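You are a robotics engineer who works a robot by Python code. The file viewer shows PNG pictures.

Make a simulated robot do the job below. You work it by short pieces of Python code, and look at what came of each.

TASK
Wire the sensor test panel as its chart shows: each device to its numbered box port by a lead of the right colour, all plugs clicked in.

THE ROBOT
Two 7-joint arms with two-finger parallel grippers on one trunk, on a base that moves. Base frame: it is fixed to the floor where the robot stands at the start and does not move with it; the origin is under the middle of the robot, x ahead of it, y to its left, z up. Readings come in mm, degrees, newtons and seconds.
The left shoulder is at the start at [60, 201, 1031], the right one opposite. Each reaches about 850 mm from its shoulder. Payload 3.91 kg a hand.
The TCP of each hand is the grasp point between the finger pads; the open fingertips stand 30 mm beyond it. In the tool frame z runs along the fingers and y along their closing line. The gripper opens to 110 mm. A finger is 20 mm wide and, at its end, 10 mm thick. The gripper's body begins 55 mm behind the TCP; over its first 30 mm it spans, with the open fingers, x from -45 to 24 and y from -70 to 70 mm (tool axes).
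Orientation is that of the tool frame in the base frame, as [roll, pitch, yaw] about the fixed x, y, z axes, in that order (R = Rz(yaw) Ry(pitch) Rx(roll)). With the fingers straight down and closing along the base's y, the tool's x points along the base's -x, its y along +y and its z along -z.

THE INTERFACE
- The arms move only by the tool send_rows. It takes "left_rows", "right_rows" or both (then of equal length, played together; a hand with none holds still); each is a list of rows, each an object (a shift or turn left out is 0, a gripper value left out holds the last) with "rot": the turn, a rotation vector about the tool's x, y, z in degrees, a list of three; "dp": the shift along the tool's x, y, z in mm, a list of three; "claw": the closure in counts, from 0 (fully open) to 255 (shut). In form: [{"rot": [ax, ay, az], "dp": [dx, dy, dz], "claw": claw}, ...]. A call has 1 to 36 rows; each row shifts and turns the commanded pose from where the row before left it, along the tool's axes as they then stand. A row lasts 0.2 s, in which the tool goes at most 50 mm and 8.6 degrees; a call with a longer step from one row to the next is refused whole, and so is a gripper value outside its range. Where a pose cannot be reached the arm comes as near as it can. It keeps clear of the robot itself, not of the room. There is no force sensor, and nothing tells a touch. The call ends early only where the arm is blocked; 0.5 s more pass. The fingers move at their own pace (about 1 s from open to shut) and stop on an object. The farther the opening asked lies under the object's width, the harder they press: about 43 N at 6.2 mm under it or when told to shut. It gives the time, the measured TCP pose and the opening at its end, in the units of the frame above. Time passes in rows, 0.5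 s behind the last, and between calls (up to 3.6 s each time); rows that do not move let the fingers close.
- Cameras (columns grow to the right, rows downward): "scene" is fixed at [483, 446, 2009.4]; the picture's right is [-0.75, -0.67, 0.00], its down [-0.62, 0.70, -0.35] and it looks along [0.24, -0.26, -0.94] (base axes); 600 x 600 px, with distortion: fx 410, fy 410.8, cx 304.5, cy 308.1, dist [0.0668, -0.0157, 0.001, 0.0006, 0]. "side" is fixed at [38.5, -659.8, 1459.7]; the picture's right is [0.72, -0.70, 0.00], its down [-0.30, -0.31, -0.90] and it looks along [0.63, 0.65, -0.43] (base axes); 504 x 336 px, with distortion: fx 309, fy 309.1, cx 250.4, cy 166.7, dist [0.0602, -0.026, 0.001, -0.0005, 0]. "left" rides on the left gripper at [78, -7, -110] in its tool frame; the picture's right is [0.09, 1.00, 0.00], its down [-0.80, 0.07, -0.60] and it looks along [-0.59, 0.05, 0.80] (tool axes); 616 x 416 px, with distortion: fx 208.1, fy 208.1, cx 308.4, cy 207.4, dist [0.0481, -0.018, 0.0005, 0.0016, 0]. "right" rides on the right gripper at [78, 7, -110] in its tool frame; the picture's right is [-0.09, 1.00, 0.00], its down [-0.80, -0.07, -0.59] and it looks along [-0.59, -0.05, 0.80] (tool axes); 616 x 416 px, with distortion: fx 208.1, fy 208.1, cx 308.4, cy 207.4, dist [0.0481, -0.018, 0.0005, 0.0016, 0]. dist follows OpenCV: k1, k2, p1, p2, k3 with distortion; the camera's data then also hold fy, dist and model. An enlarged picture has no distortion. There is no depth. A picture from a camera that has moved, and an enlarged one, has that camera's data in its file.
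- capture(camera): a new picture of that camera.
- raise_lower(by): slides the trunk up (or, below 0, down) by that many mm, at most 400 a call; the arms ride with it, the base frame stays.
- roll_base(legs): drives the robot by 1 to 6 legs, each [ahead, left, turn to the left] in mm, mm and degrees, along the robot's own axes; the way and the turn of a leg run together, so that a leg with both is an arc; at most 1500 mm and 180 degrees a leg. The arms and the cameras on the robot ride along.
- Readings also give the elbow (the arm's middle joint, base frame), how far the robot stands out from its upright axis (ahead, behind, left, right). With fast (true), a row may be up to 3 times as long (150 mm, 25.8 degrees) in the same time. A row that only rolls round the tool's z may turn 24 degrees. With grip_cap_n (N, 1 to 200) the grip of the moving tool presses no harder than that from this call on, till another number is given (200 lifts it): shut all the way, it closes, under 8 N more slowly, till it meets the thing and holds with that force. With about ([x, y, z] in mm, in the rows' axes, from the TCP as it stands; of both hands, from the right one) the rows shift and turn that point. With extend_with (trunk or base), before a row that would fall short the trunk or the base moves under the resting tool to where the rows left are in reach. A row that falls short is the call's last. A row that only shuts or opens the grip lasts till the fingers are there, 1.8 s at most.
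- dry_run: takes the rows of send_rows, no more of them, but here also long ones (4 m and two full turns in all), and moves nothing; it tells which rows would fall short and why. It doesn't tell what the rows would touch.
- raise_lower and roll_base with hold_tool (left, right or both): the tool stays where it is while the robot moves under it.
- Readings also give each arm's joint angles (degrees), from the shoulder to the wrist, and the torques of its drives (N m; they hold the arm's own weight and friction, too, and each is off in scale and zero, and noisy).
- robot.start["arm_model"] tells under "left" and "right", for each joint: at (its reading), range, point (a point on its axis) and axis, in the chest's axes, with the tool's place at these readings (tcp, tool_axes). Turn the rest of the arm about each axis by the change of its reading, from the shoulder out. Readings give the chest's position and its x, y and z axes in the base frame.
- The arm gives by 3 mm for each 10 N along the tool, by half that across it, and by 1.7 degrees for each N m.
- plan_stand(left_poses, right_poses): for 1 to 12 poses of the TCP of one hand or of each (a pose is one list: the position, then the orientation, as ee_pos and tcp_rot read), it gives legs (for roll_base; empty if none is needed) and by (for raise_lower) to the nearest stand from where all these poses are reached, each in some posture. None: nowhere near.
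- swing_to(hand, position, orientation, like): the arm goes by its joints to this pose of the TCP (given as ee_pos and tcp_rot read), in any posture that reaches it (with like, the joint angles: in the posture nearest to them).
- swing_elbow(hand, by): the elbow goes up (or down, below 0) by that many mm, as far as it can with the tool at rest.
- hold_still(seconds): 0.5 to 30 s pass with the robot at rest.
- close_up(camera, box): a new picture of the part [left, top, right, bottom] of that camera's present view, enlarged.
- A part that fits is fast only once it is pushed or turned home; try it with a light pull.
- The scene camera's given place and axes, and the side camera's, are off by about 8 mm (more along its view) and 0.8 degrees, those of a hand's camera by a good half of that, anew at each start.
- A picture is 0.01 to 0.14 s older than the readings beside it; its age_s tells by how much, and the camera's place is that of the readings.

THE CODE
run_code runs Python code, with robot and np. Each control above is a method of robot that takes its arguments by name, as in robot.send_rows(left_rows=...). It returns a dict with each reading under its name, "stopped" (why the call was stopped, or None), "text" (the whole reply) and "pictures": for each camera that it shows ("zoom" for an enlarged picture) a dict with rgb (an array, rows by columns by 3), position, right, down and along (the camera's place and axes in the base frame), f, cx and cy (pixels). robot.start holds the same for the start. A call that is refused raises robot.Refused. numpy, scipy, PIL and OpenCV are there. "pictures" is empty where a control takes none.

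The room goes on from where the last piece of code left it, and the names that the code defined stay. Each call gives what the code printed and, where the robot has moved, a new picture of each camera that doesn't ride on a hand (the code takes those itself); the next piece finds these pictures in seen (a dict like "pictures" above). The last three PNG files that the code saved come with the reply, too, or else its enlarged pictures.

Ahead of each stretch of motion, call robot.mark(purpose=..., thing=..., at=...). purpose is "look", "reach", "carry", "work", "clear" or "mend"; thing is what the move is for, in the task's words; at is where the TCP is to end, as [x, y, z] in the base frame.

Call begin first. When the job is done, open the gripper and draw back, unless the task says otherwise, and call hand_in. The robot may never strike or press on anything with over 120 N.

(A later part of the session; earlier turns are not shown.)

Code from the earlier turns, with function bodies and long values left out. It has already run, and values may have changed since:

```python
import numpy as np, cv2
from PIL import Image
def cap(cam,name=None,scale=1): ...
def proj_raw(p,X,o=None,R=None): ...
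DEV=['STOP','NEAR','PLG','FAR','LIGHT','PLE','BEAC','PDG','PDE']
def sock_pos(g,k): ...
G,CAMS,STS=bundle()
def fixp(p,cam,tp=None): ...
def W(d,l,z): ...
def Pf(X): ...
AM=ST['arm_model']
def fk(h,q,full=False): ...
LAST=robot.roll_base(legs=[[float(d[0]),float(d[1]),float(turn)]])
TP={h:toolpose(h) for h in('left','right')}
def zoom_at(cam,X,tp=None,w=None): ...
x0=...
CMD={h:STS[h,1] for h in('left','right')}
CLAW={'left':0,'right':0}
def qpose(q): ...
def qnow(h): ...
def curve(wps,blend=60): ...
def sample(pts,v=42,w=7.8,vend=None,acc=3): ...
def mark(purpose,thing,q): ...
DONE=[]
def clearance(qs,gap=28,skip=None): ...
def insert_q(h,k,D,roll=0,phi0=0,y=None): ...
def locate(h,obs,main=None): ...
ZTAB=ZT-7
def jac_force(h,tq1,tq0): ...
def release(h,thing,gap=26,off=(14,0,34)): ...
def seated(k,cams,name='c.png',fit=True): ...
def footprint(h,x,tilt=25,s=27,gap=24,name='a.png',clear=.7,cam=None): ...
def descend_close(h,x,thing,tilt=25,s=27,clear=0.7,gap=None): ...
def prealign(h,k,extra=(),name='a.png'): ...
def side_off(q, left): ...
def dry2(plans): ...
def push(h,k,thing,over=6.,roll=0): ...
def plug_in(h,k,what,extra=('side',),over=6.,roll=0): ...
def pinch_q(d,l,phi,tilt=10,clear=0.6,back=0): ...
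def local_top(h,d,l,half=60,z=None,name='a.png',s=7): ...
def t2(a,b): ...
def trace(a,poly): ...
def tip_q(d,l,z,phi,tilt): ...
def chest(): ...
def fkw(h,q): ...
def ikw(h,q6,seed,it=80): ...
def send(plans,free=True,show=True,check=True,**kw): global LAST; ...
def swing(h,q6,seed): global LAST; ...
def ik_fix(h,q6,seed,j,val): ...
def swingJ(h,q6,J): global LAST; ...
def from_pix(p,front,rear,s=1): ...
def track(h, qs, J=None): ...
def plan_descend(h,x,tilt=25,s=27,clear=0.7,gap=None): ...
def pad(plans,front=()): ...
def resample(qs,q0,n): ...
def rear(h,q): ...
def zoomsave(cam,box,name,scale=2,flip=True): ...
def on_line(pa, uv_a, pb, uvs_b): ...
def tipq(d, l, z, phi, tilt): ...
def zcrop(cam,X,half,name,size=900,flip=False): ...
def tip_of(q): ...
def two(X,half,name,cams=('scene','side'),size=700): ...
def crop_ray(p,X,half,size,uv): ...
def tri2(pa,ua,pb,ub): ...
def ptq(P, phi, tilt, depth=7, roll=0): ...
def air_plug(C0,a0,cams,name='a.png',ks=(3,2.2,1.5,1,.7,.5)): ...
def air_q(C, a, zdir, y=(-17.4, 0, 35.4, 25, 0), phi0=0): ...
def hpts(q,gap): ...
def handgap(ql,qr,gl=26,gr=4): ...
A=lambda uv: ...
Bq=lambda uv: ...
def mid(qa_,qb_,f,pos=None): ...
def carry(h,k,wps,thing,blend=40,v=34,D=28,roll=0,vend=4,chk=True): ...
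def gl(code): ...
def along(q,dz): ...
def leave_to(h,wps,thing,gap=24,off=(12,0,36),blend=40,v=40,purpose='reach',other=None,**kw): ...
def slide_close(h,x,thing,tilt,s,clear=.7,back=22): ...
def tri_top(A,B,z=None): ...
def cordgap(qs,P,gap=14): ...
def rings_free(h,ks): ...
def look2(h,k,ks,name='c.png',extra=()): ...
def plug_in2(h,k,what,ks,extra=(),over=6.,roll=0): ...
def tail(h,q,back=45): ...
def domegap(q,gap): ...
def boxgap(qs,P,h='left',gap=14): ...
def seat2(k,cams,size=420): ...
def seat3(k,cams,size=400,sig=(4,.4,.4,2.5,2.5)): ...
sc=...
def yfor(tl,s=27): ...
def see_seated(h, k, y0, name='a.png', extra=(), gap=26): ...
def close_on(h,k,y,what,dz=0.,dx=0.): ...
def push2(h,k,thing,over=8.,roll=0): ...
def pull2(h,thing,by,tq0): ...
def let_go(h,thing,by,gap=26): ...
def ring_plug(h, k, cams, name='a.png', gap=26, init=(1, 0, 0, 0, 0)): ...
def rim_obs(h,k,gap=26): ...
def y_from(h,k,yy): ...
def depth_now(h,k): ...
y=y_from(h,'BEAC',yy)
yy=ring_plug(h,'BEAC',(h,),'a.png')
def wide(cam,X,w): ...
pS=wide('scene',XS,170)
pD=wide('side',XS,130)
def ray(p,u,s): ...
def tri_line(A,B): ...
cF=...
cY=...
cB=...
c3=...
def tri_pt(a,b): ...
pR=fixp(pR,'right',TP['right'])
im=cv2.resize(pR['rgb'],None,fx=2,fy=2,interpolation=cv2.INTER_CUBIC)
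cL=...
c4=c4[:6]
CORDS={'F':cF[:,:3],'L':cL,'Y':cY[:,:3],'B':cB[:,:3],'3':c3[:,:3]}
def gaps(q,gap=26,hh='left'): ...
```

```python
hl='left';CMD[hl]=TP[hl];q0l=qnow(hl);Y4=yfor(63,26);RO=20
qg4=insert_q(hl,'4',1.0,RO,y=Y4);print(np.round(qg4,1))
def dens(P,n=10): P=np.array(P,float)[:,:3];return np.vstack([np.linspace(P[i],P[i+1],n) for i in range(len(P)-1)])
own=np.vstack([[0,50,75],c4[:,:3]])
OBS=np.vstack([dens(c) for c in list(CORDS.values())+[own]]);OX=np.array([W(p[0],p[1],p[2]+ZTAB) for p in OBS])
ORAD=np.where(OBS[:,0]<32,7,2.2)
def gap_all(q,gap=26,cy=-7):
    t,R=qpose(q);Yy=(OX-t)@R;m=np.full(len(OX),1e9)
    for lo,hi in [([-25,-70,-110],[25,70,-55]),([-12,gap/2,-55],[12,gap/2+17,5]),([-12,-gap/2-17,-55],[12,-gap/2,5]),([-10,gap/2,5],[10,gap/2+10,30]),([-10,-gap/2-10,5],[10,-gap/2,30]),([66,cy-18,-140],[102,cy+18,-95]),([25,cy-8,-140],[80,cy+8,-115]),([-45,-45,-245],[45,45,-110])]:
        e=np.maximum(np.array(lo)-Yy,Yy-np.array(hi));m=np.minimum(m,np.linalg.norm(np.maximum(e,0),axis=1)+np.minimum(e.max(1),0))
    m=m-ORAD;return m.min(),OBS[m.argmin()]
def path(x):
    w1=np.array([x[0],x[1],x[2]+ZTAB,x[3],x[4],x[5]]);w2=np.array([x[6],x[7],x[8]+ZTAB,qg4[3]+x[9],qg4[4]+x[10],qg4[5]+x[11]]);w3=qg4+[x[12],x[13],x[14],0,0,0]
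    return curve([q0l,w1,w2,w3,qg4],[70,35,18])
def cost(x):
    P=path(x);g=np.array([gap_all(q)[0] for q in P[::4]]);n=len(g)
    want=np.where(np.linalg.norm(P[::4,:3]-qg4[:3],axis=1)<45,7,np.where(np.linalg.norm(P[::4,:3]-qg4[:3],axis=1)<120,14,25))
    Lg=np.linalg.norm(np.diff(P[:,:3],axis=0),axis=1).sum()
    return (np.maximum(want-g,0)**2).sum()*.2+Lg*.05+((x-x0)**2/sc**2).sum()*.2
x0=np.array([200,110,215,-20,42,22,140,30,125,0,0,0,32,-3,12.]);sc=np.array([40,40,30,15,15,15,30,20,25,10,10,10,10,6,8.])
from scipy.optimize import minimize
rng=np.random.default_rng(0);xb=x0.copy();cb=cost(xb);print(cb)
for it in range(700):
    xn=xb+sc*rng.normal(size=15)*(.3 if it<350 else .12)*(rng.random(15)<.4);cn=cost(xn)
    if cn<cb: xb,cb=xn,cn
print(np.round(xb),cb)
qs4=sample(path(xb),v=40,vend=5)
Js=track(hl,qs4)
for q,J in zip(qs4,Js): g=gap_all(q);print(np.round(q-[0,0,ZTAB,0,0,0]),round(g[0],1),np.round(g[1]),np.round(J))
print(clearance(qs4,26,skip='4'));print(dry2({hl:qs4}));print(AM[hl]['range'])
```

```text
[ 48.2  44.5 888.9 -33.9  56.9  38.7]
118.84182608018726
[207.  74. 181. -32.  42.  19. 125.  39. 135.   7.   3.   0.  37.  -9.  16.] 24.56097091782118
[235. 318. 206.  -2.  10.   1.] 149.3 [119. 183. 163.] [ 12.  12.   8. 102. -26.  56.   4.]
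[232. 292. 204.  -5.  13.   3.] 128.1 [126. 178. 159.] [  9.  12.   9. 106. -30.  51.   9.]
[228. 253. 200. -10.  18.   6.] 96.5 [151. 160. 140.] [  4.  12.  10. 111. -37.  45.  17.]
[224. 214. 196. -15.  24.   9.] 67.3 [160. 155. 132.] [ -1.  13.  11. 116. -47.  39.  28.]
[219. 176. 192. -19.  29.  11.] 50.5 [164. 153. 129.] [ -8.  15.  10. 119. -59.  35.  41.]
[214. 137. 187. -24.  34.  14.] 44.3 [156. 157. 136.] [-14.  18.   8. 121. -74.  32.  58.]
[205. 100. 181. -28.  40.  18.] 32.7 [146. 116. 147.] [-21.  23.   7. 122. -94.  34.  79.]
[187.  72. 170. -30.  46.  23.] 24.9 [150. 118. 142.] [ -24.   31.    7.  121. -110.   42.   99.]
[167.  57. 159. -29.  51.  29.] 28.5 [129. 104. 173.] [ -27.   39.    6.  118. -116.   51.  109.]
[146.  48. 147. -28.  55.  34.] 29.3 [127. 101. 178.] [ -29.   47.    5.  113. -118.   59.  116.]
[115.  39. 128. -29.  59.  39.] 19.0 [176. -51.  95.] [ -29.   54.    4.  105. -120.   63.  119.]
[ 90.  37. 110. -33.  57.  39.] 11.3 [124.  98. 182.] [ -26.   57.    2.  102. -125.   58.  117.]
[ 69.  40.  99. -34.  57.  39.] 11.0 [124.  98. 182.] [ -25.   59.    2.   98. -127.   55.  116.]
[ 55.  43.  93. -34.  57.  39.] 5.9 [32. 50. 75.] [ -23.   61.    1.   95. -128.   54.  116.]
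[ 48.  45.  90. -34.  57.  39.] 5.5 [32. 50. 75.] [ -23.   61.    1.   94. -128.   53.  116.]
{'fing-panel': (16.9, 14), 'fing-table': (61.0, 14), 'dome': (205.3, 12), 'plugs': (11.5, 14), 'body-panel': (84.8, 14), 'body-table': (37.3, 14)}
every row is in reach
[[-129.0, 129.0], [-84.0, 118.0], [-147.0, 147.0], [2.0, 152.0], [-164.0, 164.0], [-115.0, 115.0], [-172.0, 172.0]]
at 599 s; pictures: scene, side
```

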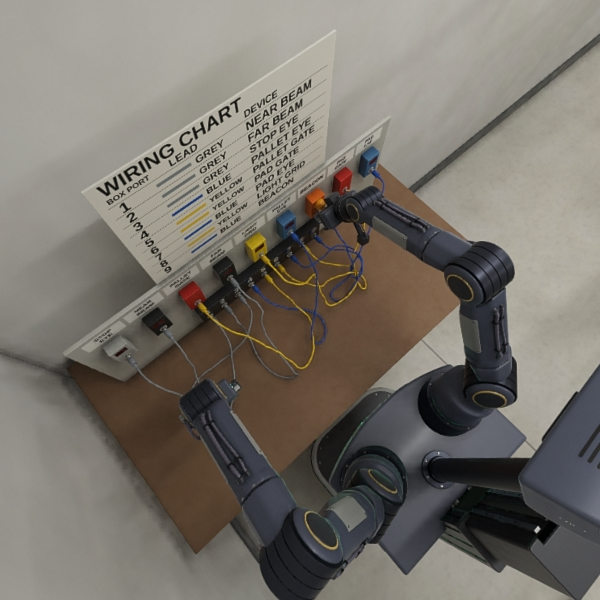

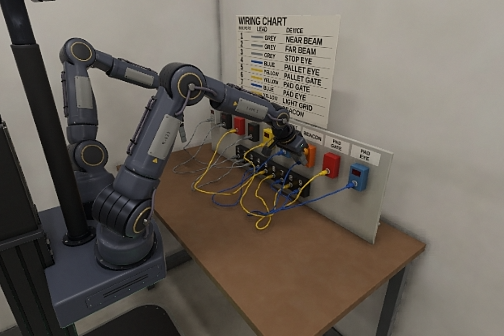

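```python
h='right';CMD[h]=TP[h];q0r=qnow(h)
qg4r=insert_q(h,'4',1.0,RO,y=Y4);print(np.round(qg4r,1))
extra=[np.array([(0,-105,200),(40,-104,200)],float),np.array([(0,0,200),(40,0,200)],float),np.array([(0,105,200),(40,105,200)],float)]
OBS=np.vstack([dens(c) for c in list(CORDS.values())+[own]+extra]);OX=np.array([W(p[0],p[1],p[2]+ZTAB) for p in OBS]);ORAD=np.where(OBS[:,0]<32,7,2.2)
def pathr(x):
    w1=np.array([x[0],x[1],x[2]+ZTAB,x[3],x[4],x[5]]);w2=np.array([x[6],x[7],x[8]+ZTAB,qg4r[3]+x[9],qg4r[4]+x[10],qg4r[5]+x[11]]);w3=qg4r+[x[12],x[13],x[14],0,0,0]
    return curve([q0r,q0r+[38,0,42,0,0,0],w1,w2,w3,qg4r],[25,80,35,18])
def costr(x):
    P=pathr(x);g=np.array([gap_all(q,cy=7)[0] for q in P[::4]]);dd=np.linalg.norm(P[::4,:3]-qg4r[:3],axis=1)
    want=np.where(dd<45,7,np.where(dd<120,14,25))
    Lg=np.linalg.norm(np.diff(P[:,:3],axis=0),axis=1).sum()
    return (np.maximum(want-g,0)**2).sum()*.2+Lg*.05+((x-x0)**2/sc**2).sum()*.2
x0=np.array([195,-30,225,-25,48,27,145,35,140,0,0,0,35,-6,14.])
xr=x0.copy();cr=costr(xr);print(cr)
for it in range(700):
    xn=xr+sc*rng.normal(size=15)*(.3 if it<350 else .12)*(rng.random(15)<.4);cn=costr(xn)
    if cn<cr: xr,cr=xn,cn
print(np.round(xr),cr)
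qs4r=sample(pathr(xr),v=40,vend=5)
Js=track(h,qs4r);o_,Rb_=chest()
for q,J in zip(qs4r,Js):
    g=gap_all(q,cy=7);pts=fk(h,J,True)[2];E=Pf(o_+Rb_@pts[3])-[0,0,ZTAB];Wr=Pf(o_+Rb_@pts[5])-[0,0,ZTAB]
    print(np.round(q-[0,0,ZTAB,0,0,0]),round(g[0],1),np.round(g[1]),np.round(J),'elbow',np.round(E),'wrist',np.round(Wr),domegap(q,26))
print(clearance(qs4r[2:],26,skip='4'));print(dry2({h:qs4r}))
```

```text
[ 48.2  44.5 888.9 -33.9  56.9  38.7]
80.73516819840802
[212. -41. 194. -21.  47.  23. 147.  16. 143.  -2.  -1.  -3.  39. -13.  25.] 26.09810914078442
[  43. -210.  235.   -0.   35.    0.] 74.9 [  31. -104.  200.] [-30.  36. -39.  82.   7.  33.  -7.] elbow [ 448. -189.  522.] wrist [ 161. -210.  403.] 8.5
[  61. -210.  254.   -0.   35.    0.] 81.4 [  31. -104.  200.] [-33.  33. -42.  84.   5.  34.  -6.] elbow [ 470. -192.  534.] wrist [ 179. -210.  422.] 17.2
[  91. -188.  257.   -3.   37.    3.] 70.9 [  62. -103.  192.] [-41.  29. -45.  92.   3.  30.  -1.] elbow [ 499. -191.  547.] wrist [ 213. -193.  421.] 46.0
[ 115. -159.  245.   -7.   39.    7.] 49.5 [  78. -102.  185.] [-47.  27. -48. 101.   3.  22.   5.] elbow [ 517. -184.  554.] wrist [ 244. -169.  403.] 72.9
[ 139. -130.  232.  -10.   41.   11.] 41.8 [102. -98. 169.] [-55.  27. -51. 108.   3.  14.  11.] elbow [ 533. -172.  558.] wrist [ 275. -145.  384.] 107.3
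[ 163. -101.  219.  -14.   43.   15.] 27.7 [132. -65. 172.] [-63.  29. -55. 115.   4.   6.  16.] elbow [ 547. -153.  560.] wrist [ 306. -120.  364.] 144.3
[184. -70. 205. -18.  45.  19.] 25.6 [135. -43. 177.] [-69.  33. -57. 121.   8.  -3.  21.] elbow [ 558. -124.  558.] wrist [336. -93. 341.] 181.2
[192. -37. 186. -23.  49.  25.] 27.2 [134. -47. 176.] [-72.  40. -54. 124.  14. -12.  26.] elbow [556. -82. 547.] wrist [354. -60. 310.] 212.9
[176.  -9. 165. -30.  52.  30.] 29.2 [135. -43. 177.] [-71.  50. -51. 121.  19. -21.  30.] elbow [538. -34. 521.] wrist [348. -29. 274.] 227.9
[148.  12. 146. -34.  55.  35.] 36.4 [133. -38. 179.] [-68.  58. -48. 116.  23. -26.  33.] elbow [516.   2. 491.] wrist [328.  -6. 242.] 226.0
[115.  24. 128. -35.  56.  37.] 15.1 [176. -51.  95.] [-62.  63. -45. 109.  21. -28.  34.] elbow [483.   9. 469.] wrist [297.   1. 218.] 215.5
[ 87.  32. 115. -34.  57.  39.] 12.7 [124.  98. 182.] [-57.  65. -42. 104.  17. -29.  35.] elbow [455.   5. 454.] wrist [270.   1. 202.] 208.3
[ 67.  38. 103. -34.  57.  39.] 11.0 [121.  97. 183.] [-54.  68. -42.  99.  16. -28.  35.] elbow [439.   8. 438.] wrist [250.   6. 190.] 208.8
[ 55.  42.  94. -34.  57.  39.] 5.9 [32. 50. 75.] [-53.  70. -41.  96.  17. -28.  35.] elbow [430.  11. 427.] wrist [237.  11. 182.] 211.0
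[ 48.  45.  90. -34.  57.  39.] 5.5 [32. 50. 75.] [-52.  71. -41.  94.  17. -27.  35.] elbow [426.  12. 421.] wrist [231.  13. 178.] 212.4
{'fing-panel': (16.9, 12), 'fing-table': (61.0, 12), 'dome': (43.0, 0), 'plugs': (11.5, 12), 'body-panel': (84.8, 12), 'body-table': (37.3, 12)}
every row is in reach
at 599 s; pictures: scene, side
```

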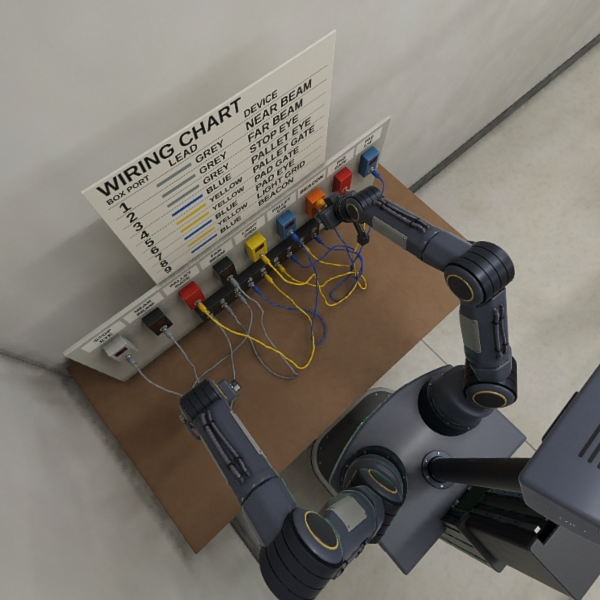

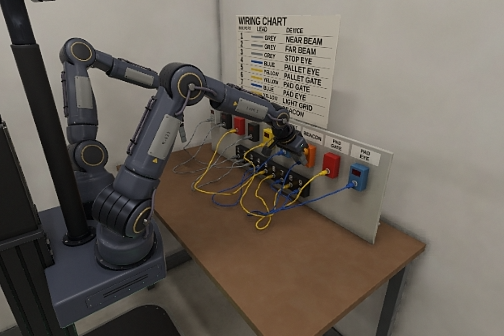

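```python
what='blue plug in box port 4'
P=pathr(xr);i=np.abs(np.linalg.norm(P[:,:3]-qg4r[:3],axis=1)-44).argmin();Pa,Pb=P[:i+1],P[i:]
qs=sample(Pa,v=40,vend=3);print(np.round(qs[-1],1),len(qs))
mark('mend',what,qg4r);send({h:(qs,None)})
p=cap('right');Image.fromarray(p['rgb']).resize((1232,832)).save('a.png')
two(W(110,50,ZTAB+130),170,'b.png')
```

```text
[ 83.4  32.9 911.5 -34.   56.8  38.6] 13
right t 602.4 rows 13 q [ 83.4  32.9 911.5 -34.   56.8  38.6] err [-0.2 -1.1  1.2  0.2 -0.1 -0. ] gap 26.1 J [-56  65 -42 104  16 -29  35]
at 602 s; pictures: scene, side, a.png, b.png
```

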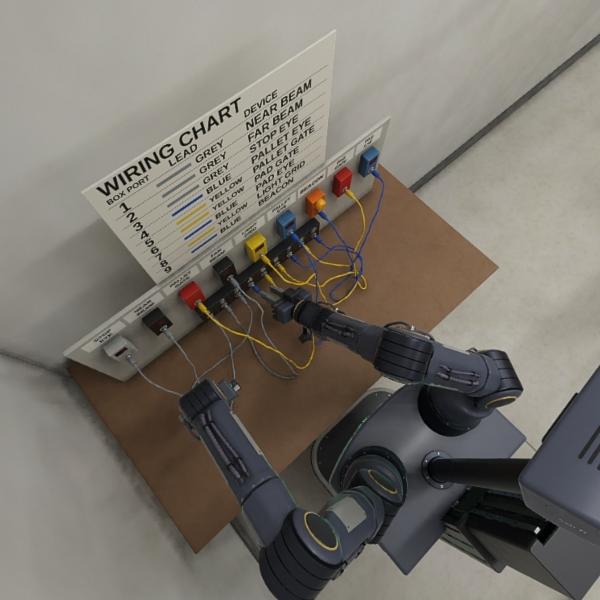

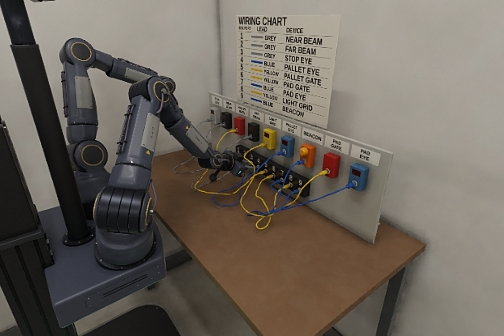

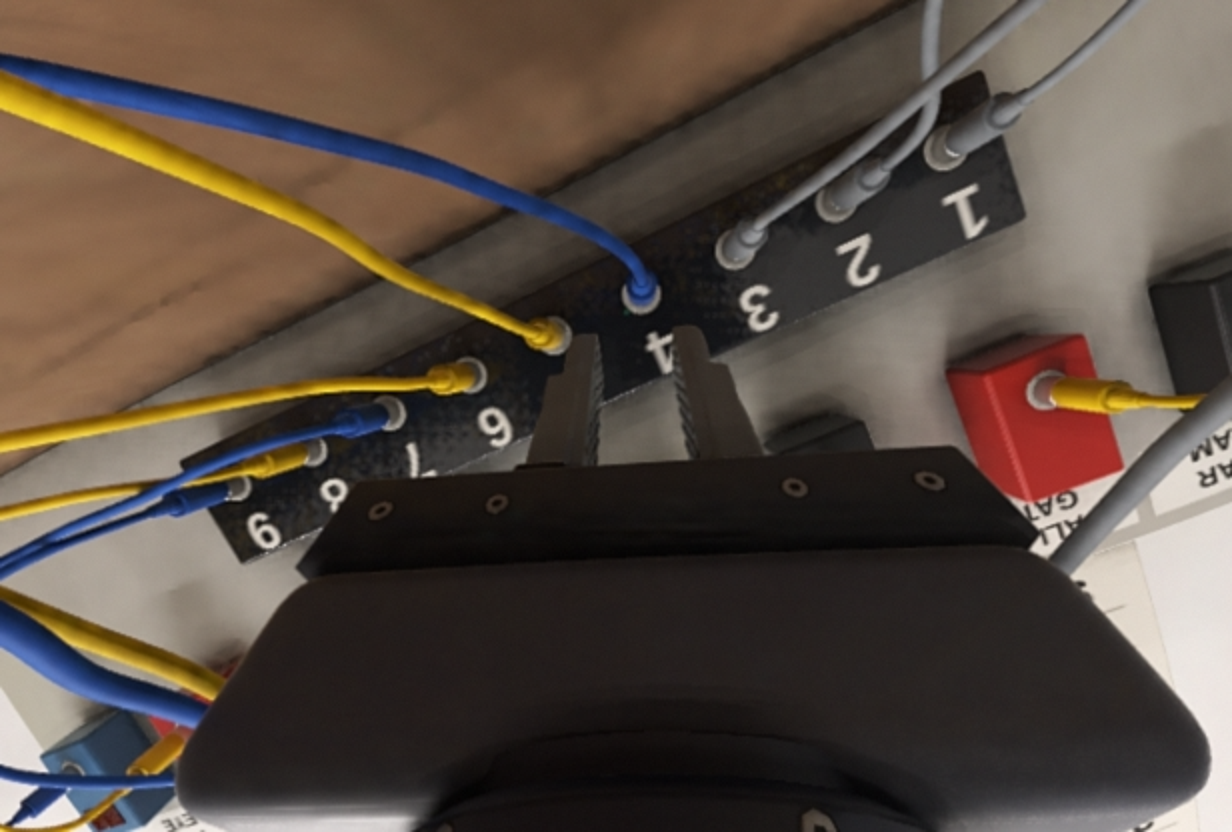

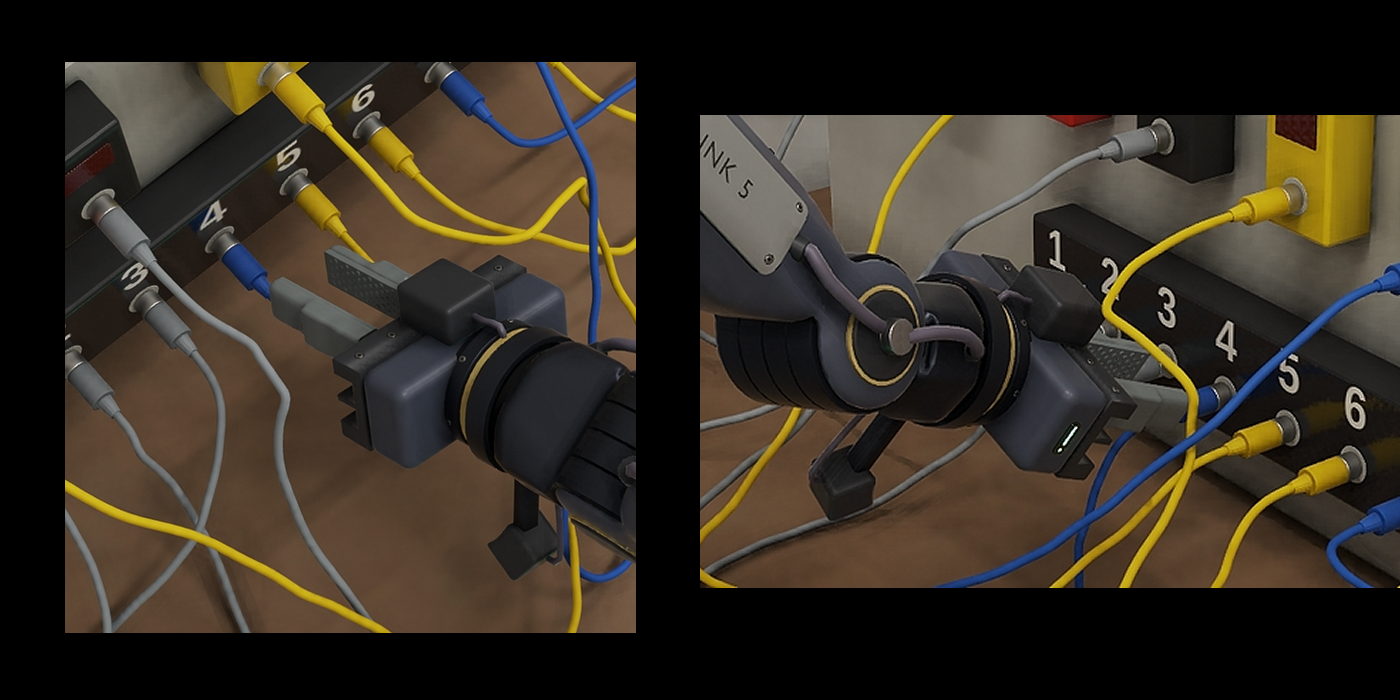

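```python
for _ in range(2): locate(h,rim_obs(h,'4',26)+rim_obs(h,'3',26)+rim_obs(h,'5',26),'4')
def gap_top(q):
    t,R=qpose(q);Yy=(OX-t)@R;lo,hi=np.array([-47,-22,-112]),np.array([-25,22,-62]);e=np.maximum(lo-Yy,Yy-hi);m=np.linalg.norm(np.maximum(e,0),axis=1)+np.minimum(e.max(1),0)-ORAD
    return round(m.min(),1),np.round(OBS[m.argmin()])
for q in Pb[::10]: print(np.round(q),gap_top(q),round(gap_all(q,cy=7)[0],1))
print(gap_top(qg4r),gap_top(qg4r-[3,0,0,0,0,0]))
seated('4',('scene',),'a.png');seated('BEAC',('scene',),'b.png');seated('PDG',('scene',),'c.png')
```

```text
rim 4 [0.61 0.38] 9.5 27
rim 3 [0.48 0.54] 9.45 29
rim 5 [0.72 0.3 ] 9.5 21
locate: shift (d,l,z) [ 0.46 -0.58 -0.28] rot [-0.12  0.03  0.02] rms 0.37
rim 4 [0.04 0.02] 9.54 26
rim 3 [-0.08 -0.  ] 9.46 30
rim 5 [0.03 0.06] 9.53 21
locate: shift (d,l,z) [ 0.14 -0.15 -0.01] rot [ 0.03 -0.    0.07] rms 0.53
[ 83.  33. 911. -34.  57.  39.] (np.float64(8.3), array([124., -19., 184.])) 12.3
[ 73.  36. 905. -34.  57.  39.] (np.float64(10.0), array([124., -19., 184.])) 11.5
[ 65.  39. 900. -34.  57.  39.] (np.float64(11.8), array([124., -19., 184.])) 10.1
[ 56.  42. 894. -34.  57.  39.] (np.float64(13.5), array([124., -19., 184.])) 5.9
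[ 48.  45. 889. -34.  57.  39.] (np.float64(16.1), array([121., -17., 185.])) 5.5
(np.float64(16.1), array([121., -17., 185.])) (np.float64(15.4), array([121., -17., 185.]))
seated 4 [ 0.98  0.02 -0.02  0.27  0.64] {'n': 91, 'med': 0.34870484368730087, 'good': 84}
seated BEAC [ 0.38  0.14 -0.08 -0.14 -0.21] {'n': 83, 'med': 0.38418109803330824, 'good': 80}
seated PDG [ 0.18  0.05 -0.05 -0.22  0.16] {'n': 91, 'med': 0.23013571983427722, 'good': 83}
at 602 s; pictures: a.png, b.png, c.png
```

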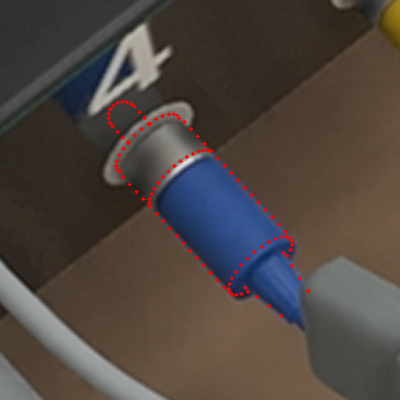

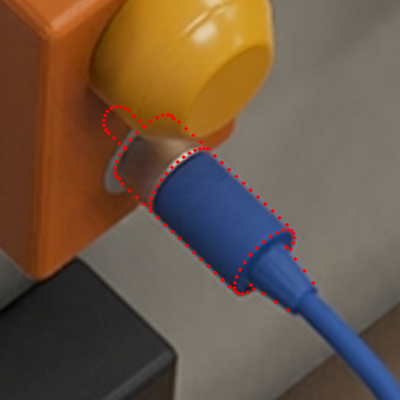

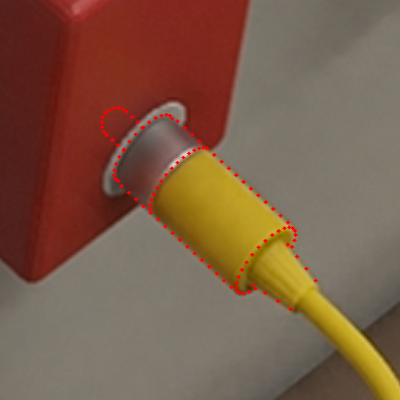

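```python
CMD[h]=TP[h];q0=qnow(h);qs=sample(curve([q0,qg4r+[14,-4,9,0,0,0],qg4r],[10]),v=24,vend=3,acc=2);print(np.round(qs,1))
mark('mend',what,qg4r);send({h:(qs,None)})
for _ in range(2): locate(h,rim_obs(h,'4',26)+rim_obs(h,'3',26),'4')
yy=ring_plug(h,'4',(h,'scene'),'a.png');y=y_from(h,'4',yy);print(np.round(y,2),np.round(Y4,2),np.round(qnow(h),1))
two(W(90,50,ZTAB+130),170,'b.png')
```

```text
[[ 76.9  34.5 907.3 -33.7  56.8  38.5]
 [ 62.7  40.1 898.2 -33.8  56.8  38.7]
 [ 53.1  43.2 892.  -33.9  56.9  38.7]
 [ 48.2  44.5 888.9 -33.9  56.9  38.7]]
right t 603.7 rows 4 q [ 48.2  44.5 888.9 -33.9  56.9  38.7] err [-2.3  0.1  0.5  0.1 -0.  -0.3] gap 26.1 J [-52  71 -41  94  17 -27  35]
Traceback (most recent call last):
  File "code253", line 3, in <module>
    for _ in range(2): locate(h,rim_obs(h,'4',26)+rim_obs(h,'3',26),'4')
                                ~~~~~~~^^^^^^^^^^
  File "code225", line 8, in rim_obs
    f=fit_ring(p,S,mask=mask,search=2.8);print('rim',k,np.round(Pf(f[0])-Pf(S),2)[1:],round(f[1],2),f[2]);return [(k,p,f[0],f[1],f[2])]
                                                                   ~^^^
TypeError: 'NoneType' object is not subscriptable
at 604 s; pictures: scene, side, 2343_zoom.png
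```

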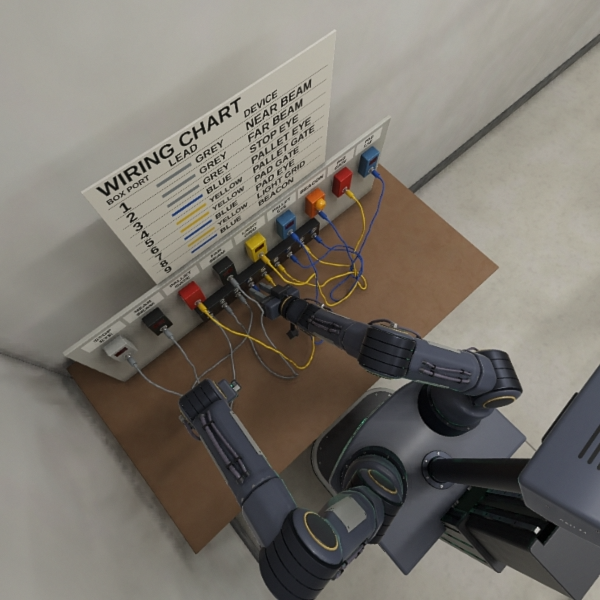

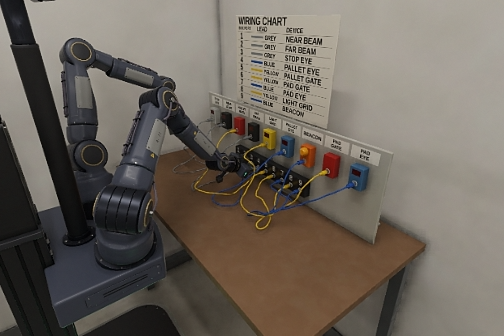

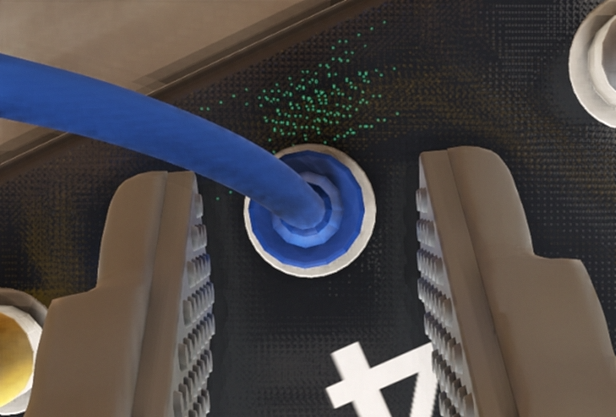

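```python
def rims(h,ks,gap):
    o=[]
    for k in ks:
        try: o+=rim_obs(h,k,gap)
        except TypeError: print('no rim',k)
    return o
for _ in range(2): locate(h,rims(h,('3','5','2'),26),'3')
yy=ring_plug(h,'4',(h,'scene'),'a.png');y=y_from(h,'4',yy);print(np.round(y,2),np.round(Y4,2),np.round(qnow(h),1))
two(W(90,50,ZTAB+130),170,'b.png')
```

```text
rim 3 [-0.41  0.35] 9.44 28
no rim 5
rim 2 [-0.56  0.38] 9.43 25
locate: shift (d,l,z) [ 0.58  0.25 -0.32] rot [-0.02  0.01  0.  ] rms 0.41
rim 3 [0.02 0.01] 9.47 29
no rim 5
rim 2 [0.06 0.01] 9.48 23
locate: shift (d,l,z) [-0.01  0.01 -0.02] rot [ 0.    0.   -0.03] rms 0.34
4 ('right', 'scene') [1.59 0.89 1.34 1.8  0.82] {'n': 101, 'med': 0.4030423453681376, 'good': 72}
[-7.6   1.09 47.63 62.81  2.08] [-7.2   0.   49.32 63.    0.  ] [ 47.6  44.6 889.1 -33.8  56.9  38.6]
at 604 s; pictures: a.png, b.png
```

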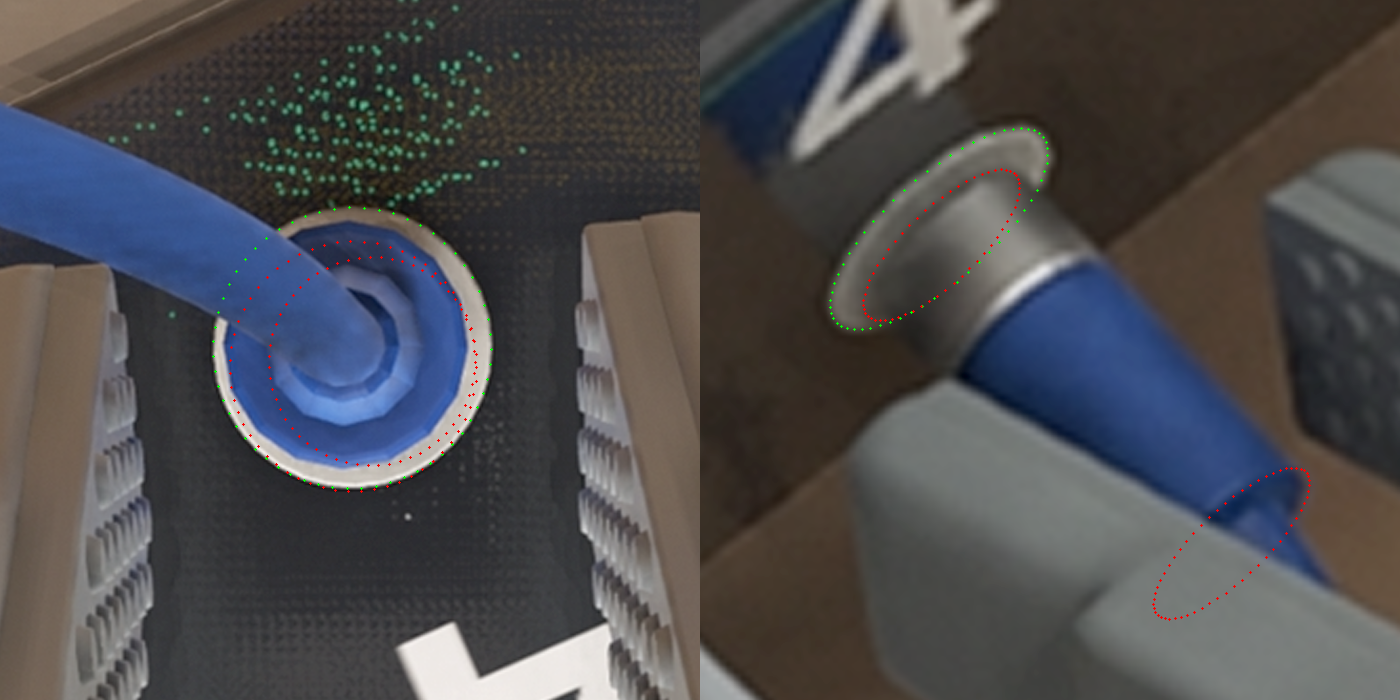

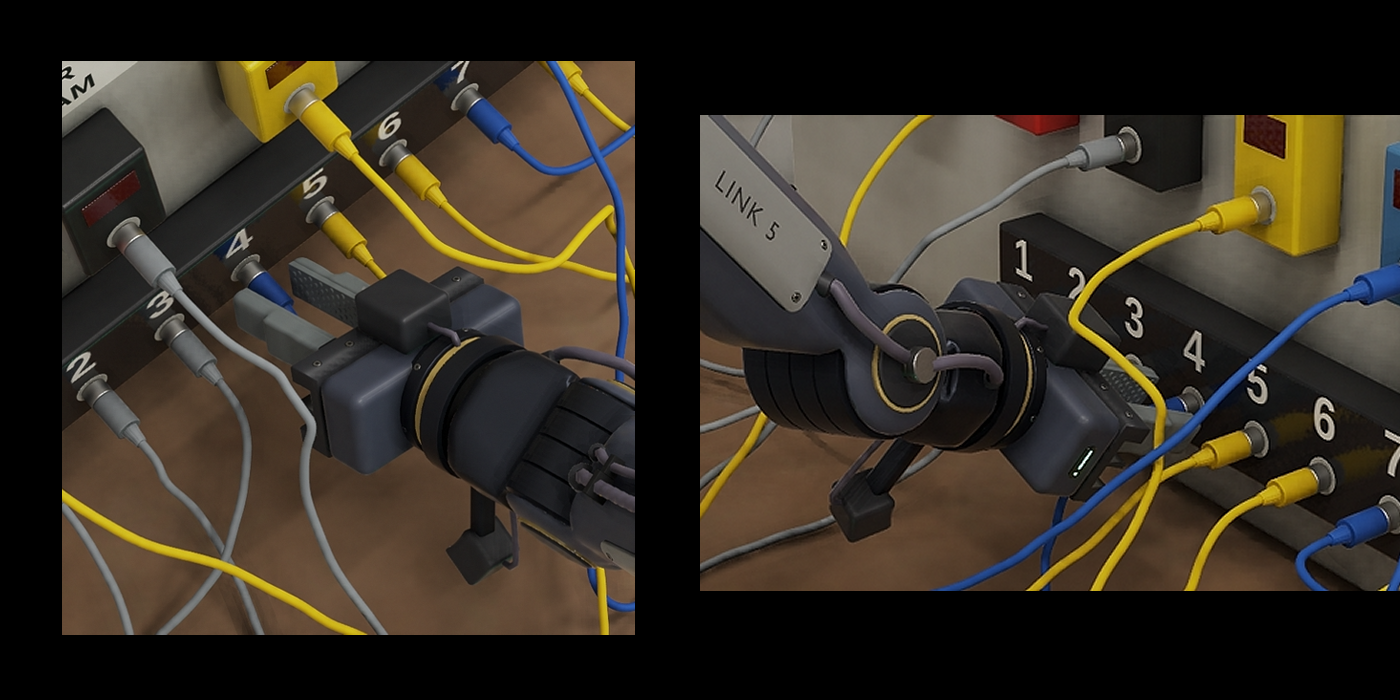

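```python
y=y_from(h,'4',np.array([1.,0,0,0,0]));print(np.round(y,2))
close_on(h,'4',y,what,dz=0,dx=0)
print(LAST[h+'_finger_gap'])
tq0=LAST[h+'_joint torques']
qs=[insert_q(h,'4',d,RO) for d in (-2,-7.5,-7.5)]
print(np.round(qs,2));assert np.abs(qs[0]-qnow(h))[1:].max()<1.5
mark('mend',what,qs[-1]);send({h:(qs,None)},free=False)
print('force',jac_force(h,LAST[h+'_joint torques'],tq0))
seated('4',('scene',),'a.png')
```

```text
[-7.02 -0.21 48.59 62.97  0.1 ]
right t 604.5 rows 2 q [ 47.5  44.7 888.8 -33.8  56.9  38.5] err [-0.6 -0.2  0.  -0.6  0.   0.8] gap 12.5 J [-52  71 -41  94  17 -28  35]
12.5
[[ 44.48  44.59 888.78 -33.84  56.83  38.69]
 [ 38.98  44.59 888.78 -33.84  56.83  38.69]
 [ 38.98  44.59 888.78 -33.84  56.83  38.69]]
right t 605.2 rows 3 q [ 39.   44.6 888.8 -33.8  56.8  38.7] err [ 6.6  0.1  0.5  0.3 -0.3 -0.3] gap 12.5 J [-51  71 -40  93  16 -26  35]
force [15.9 -1.2 -1.8]
seated 4 [-0.89  0.21 -0.01  1.28  7.26] {'n': 71, 'med': 0.5529074656297346, 'good': 47}
at 605 s; pictures: scene, side, a.png
```

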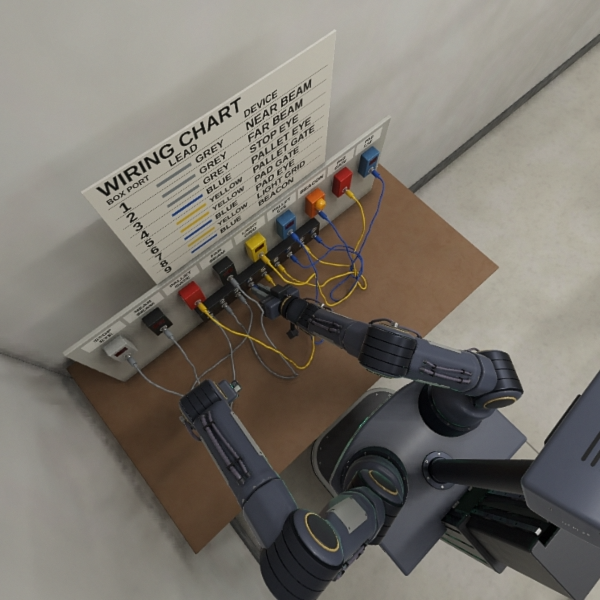

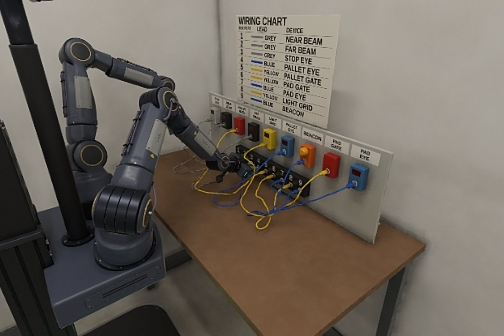

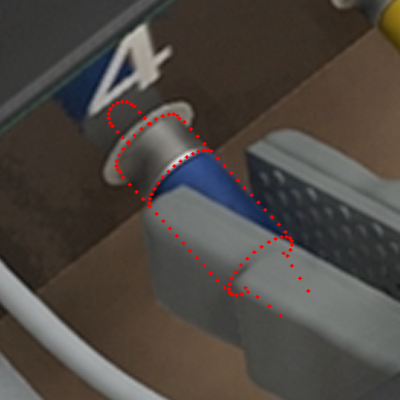

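```python
let_go(h,what,-4.5)
ims=[]
for k in('3','4','5'):
    seated(k,('scene',),'a.png');ims.append(np.array(Image.open('a.png')))
Image.fromarray(np.hstack(ims)).save('a.png')
for _ in range(2): locate(h,rims(h,('3','2'),26),'3')
print(np.round(qnow(h),1))
p=zoom_at(h,sock_pos(G,'4'),TP[h]);Image.fromarray(p['rgb']).save('b.png')
```

```text
right t 606.6 rows 4 q [ 43.5  44.6 888.8 -33.8  56.8  38.7] err [-1.1  0.8  0.9 -0.1  0.   0.2] gap 26.4 J [-52  71 -41  93  17 -27  35]
seated 3 [0.2  0.02 0.   0.17 0.12] {'n': 83, 'med': 0.17423354780372574, 'good': 74}
seated 4 [ 0.15  0.07 -0.02 -0.38  0.32] {'n': 72, 'med': 0.3129395956094486, 'good': 55}
seated 5 [ 0.21  0.03 -0.02 -0.14  0.12] {'n': 96, 'med': 0.2158409443755633, 'good': 90}
rim 3 [-0.04  0.29] 9.4 28
rim 2 [-0.13  0.31] 9.44 24
locate: shift (d,l,z) [ 0.46 -0.05 -0.26] rot [-0.02  0.01 -0.03] rms 0.67
rim 3 [ 0.03 -0.02] 9.45 26
rim 2 [-0.01 -0.01] 9.45 25
locate: shift (d,l,z) [ 0.27 -0.09  0.02] rot [-0.01  0.   -0.02] rms 0.41
[ 43.5  44.6 888.8 -33.8  56.8  38.7]
at 607 s; pictures: scene, side, a.png, b.png
```

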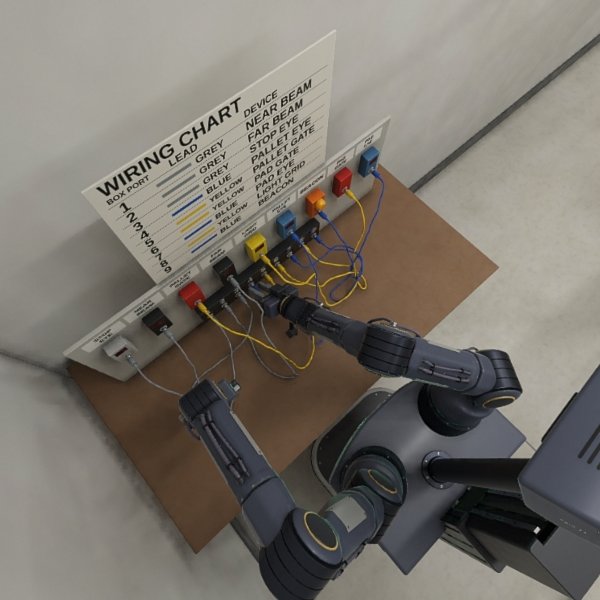

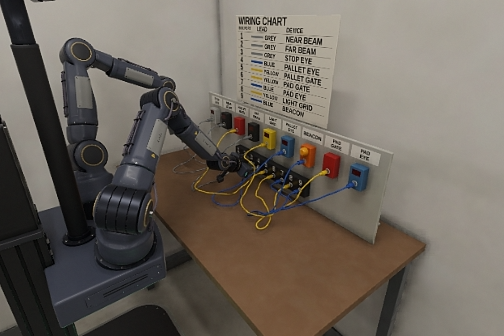

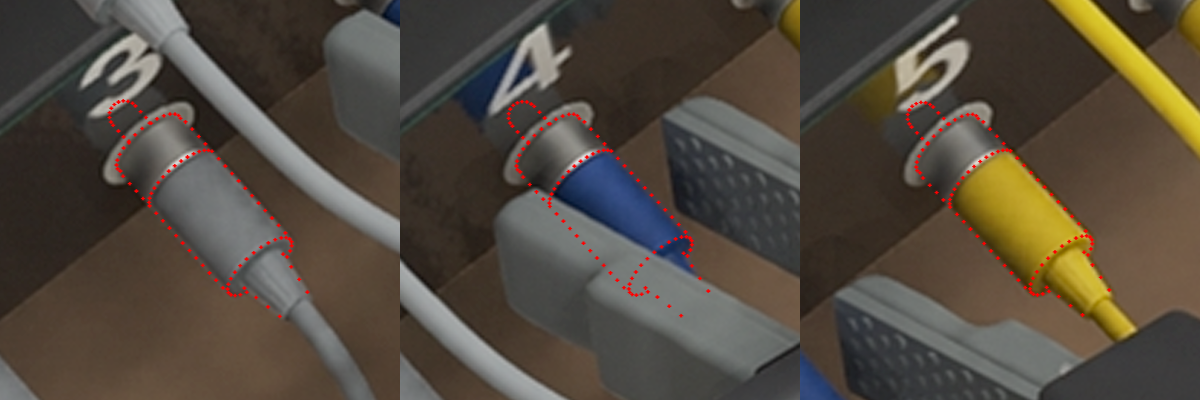

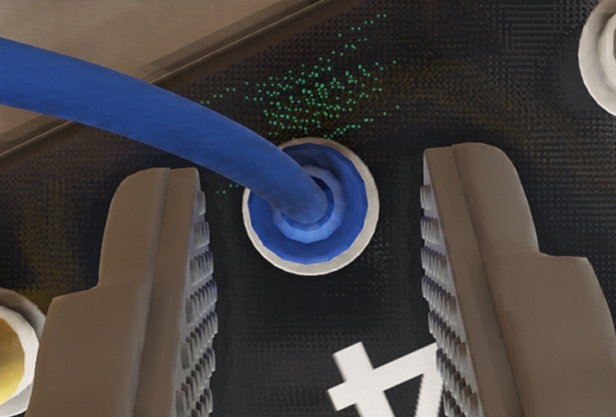

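```python
DONE.append('4');CMD[h]=TP[h];q0=qnow(h)
w1=np.array([xr[0]+6,xr[1]+6,xr[2]+ZTAB,xr[3],xr[4],xr[5]]);w2=np.array([xr[6],xr[7],xr[8]+ZTAB,qg4r[3]+xr[9],qg4r[4]+xr[10],qg4r[5]+xr[11]]);w3=qg4r+[xr[12],xr[13],xr[14]-2,0,0,0]
qp=np.array([255,-190,ZTAB+235,-4,28,4.])
qs=sample(curve([q0,q0+[16,-4,9,0,0,0],w3,w2,w1,qp],[8,18,35,70]),v=40,vend=3,acc=4)
Js=track(h,qs);cl=[None if q[0]<200 else 0 for q in qs]
for q,J,c in zip(qs,Js,cl):
    g=gap_all(q,26 if c is None else 110,cy=7);print(np.round(q-[0,0,ZTAB,0,0,0]),round(g[0],1),np.round(g[1]),gap_top(q)[0],np.round(J),c)
print(clearance(qs,26,skip='4'));print(dry2({h:qs}))
```

```text
[ 52.  43.  95. -34.  57.  39.] 5.3 [32. 50. 75.] 12.5 [-52.  70. -41.  95.  17. -27.  35.] None
[ 69.  38. 104. -34.  57.  39.] 10.8 [121.  97. 183.] 10.6 [-54.  68. -41. 100.  17. -29.  35.] None
[ 95.  30. 117. -34.  57.  38.] 13.3 [176. -51.  95.] 8.5 [-58.  64. -42. 106.  18. -30.  34.] None
[130.  20. 135. -35.  56.  36.] 26.3 [176. -51.  95.] 36.4 [-65.  61. -46. 112.  23. -28.  33.] None
[161.   5. 153. -33.  54.  33.] 33.8 [135. -43. 177.] 68.2 [-70.  55. -49. 118.  23. -24.  31.] None
[189. -15. 173. -27.  51.  28.] 30.9 [135. -43. 177.] 99.5 [-73.  46. -52. 123.  19. -18.  28.] None
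[212. -43. 191. -22.  47.  23.] 51.5 [138. -84. 144.] 127.2 [-76.  37. -57. 126.  15.  -9.  23.] 0
[227. -78. 204. -17.  42.  18.] 65.7 [135. -43. 177.] 147.7 [-80.  29. -65. 127.  11.   1.  18.] 0
[ 237. -115.  215.  -12.   37.   13.] 75.9 [135. -43. 177.] 166.0 [-83.  23. -73. 126.   6.  12.  14.] 0
[ 246. -152.  225.   -8.   33.    9.] 95.5 [132. -65. 172.] 183.2 [-87.  19. -82. 123.   0.  22.  10.] 0
[ 252. -177.  232.   -5.   30.    6.] 109.6 [129. -82. 168.] 196.1 [-89.  16. -87. 121.  -3.  29.   8.] 0
[ 255. -190.  235.   -4.   28.    4.] 117.7 [129. -82. 168.] 203.1 [-91.  15. -90. 120.  -5.  32.   7.] 0
{'fing-panel': (20.6, 0), 'fing-table': (66.1, 0), 'dome': (201.2, 1), 'plugs': (11.9, 0), 'body-panel': (88.5, 0), 'body-table': (42.3, 0)}
every row is in reach
at 607 s; pictures: scene, side
```

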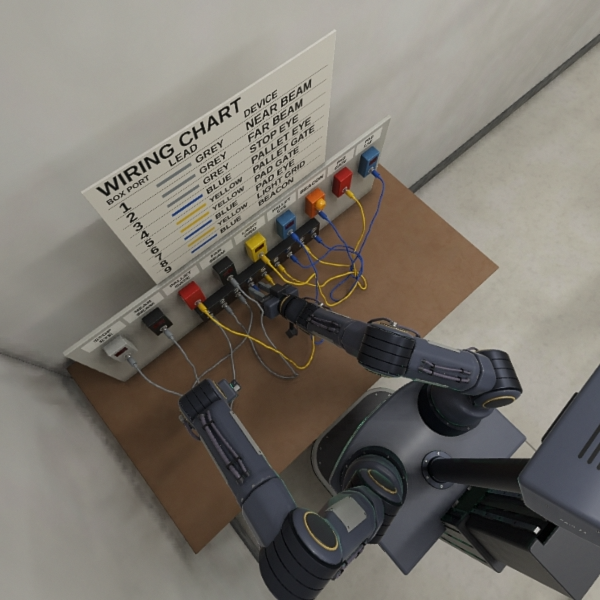

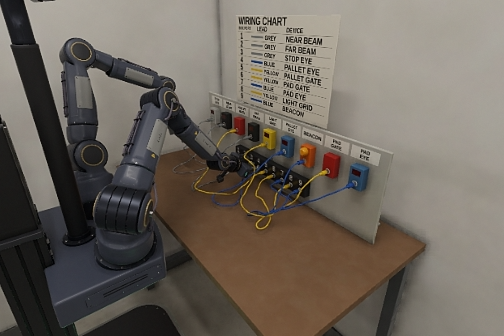

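```python
mark('clear',what,qp);send({h:(qs,cl)});CLAW[h]=0
ims=[]
for k in list('123456789')+DEV:
    seated(k,('scene',),'a.png');im=np.array(Image.open('a.png').resize((300,300)));cv2.putText(im,k,(5,290),0,.8,(255,255,255),2);ims.append(im)
Image.fromarray(np.vstack([np.hstack(ims[i:i+6]) for i in(0,6,12)])).save('a.png')
print(LAST['left_finger_gap'],LAST['right_finger_gap'])
```

```text
right t 609.9 rows 12 q [ 255.  -190.  1033.9   -4.    28.     4. ] err [ 0.1 -1.5 -2.1 -0.1  0.3  0.2] gap 109.8 J [-91  15 -90 120  -6  32   7]
seated 1 [ 0.19  0.07  0.    0.07 -0.11] {'n': 88, 'med': 0.3514905274165653, 'good': 71}
seated 2 [ 0.44 -0.03  0.01  0.33  0.09] {'n': 94, 'med': 0.2035316918379514, 'good': 84}
seated 3 [ 0.22  0.01 -0.    0.2   0.08] {'n': 94, 'med': 0.17792562429081046, 'good': 84}
seated 4 [ 0.04  0.04 -0.02  0.06  0.57] {'n': 95, 'med': 0.24989455854339754, 'good': 87}
seated 5 [ 0.21  0.04 -0.02  0.12  0.16] {'n': 98, 'med': 0.3738460264103772, 'good': 96}
seated 6 [ 0.05 -0.04 -0.    0.89  1.02] {'n': 93, 'med': 0.32289629308843626, 'good': 87}
seated 7 [ 0.22 -0.09  0.01  1.11  0.12] {'n': 92, 'med': 0.23605063989316383, 'good': 87}
seated 8 [ 0.29 -0.33  0.02 -0.42  0.42] {'n': 94, 'med': 0.40084918389521834, 'good': 80}
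seated 9 [ 0.14 -0.08  0.02  0.84  0.18] {'n': 91, 'med': 0.20643803215305034, 'good': 85}
seated STOP [ 0.08 -0.06 -0.02 -0.04  1.75] {'n': 68, 'med': 0.2667414528681453, 'good': 66}
seated NEAR [ 0.03 -0.05 -0.01  0.45  1.47] {'n': 79, 'med': 0.27253031652877535, 'good': 73}
seated PLG [ 0.21  0.05  0.   -0.23  0.4 ] {'n': 92, 'med': 0.15670551638139119, 'good': 88}
seated FAR [ 0.13  0.14 -0.01 -0.08  1.49] {'n': 89, 'med': 0.1618324444532463, 'good': 79}
seated LIGHT [ 0.14  0.08 -0.01 -0.07  0.57] {'n': 90, 'med': 0.16819288001058041, 'good': 87}
seated PLE [ 0.24  0.18 -0.03 -0.27  0.32] {'n': 84, 'med': 0.18328899078154381, 'good': 81}
seated BEAC [ 0.38  0.14 -0.08 -0.15 -0.23] {'n': 84, 'med': 0.3735795757206777, 'good': 80}
seated PDG [ 0.18  0.04 -0.04 -0.24  0.15] {'n': 91, 'med': 0.24492622599709446, 'good': 85}
seated PDE [ 0.3   0.08 -0.08 -1.16  0.3 ] {'n': 89, 'med': 0.2651119484811506, 'good': 84}
109.9 109.8
at 610 s; pictures: scene, side, a.png
```

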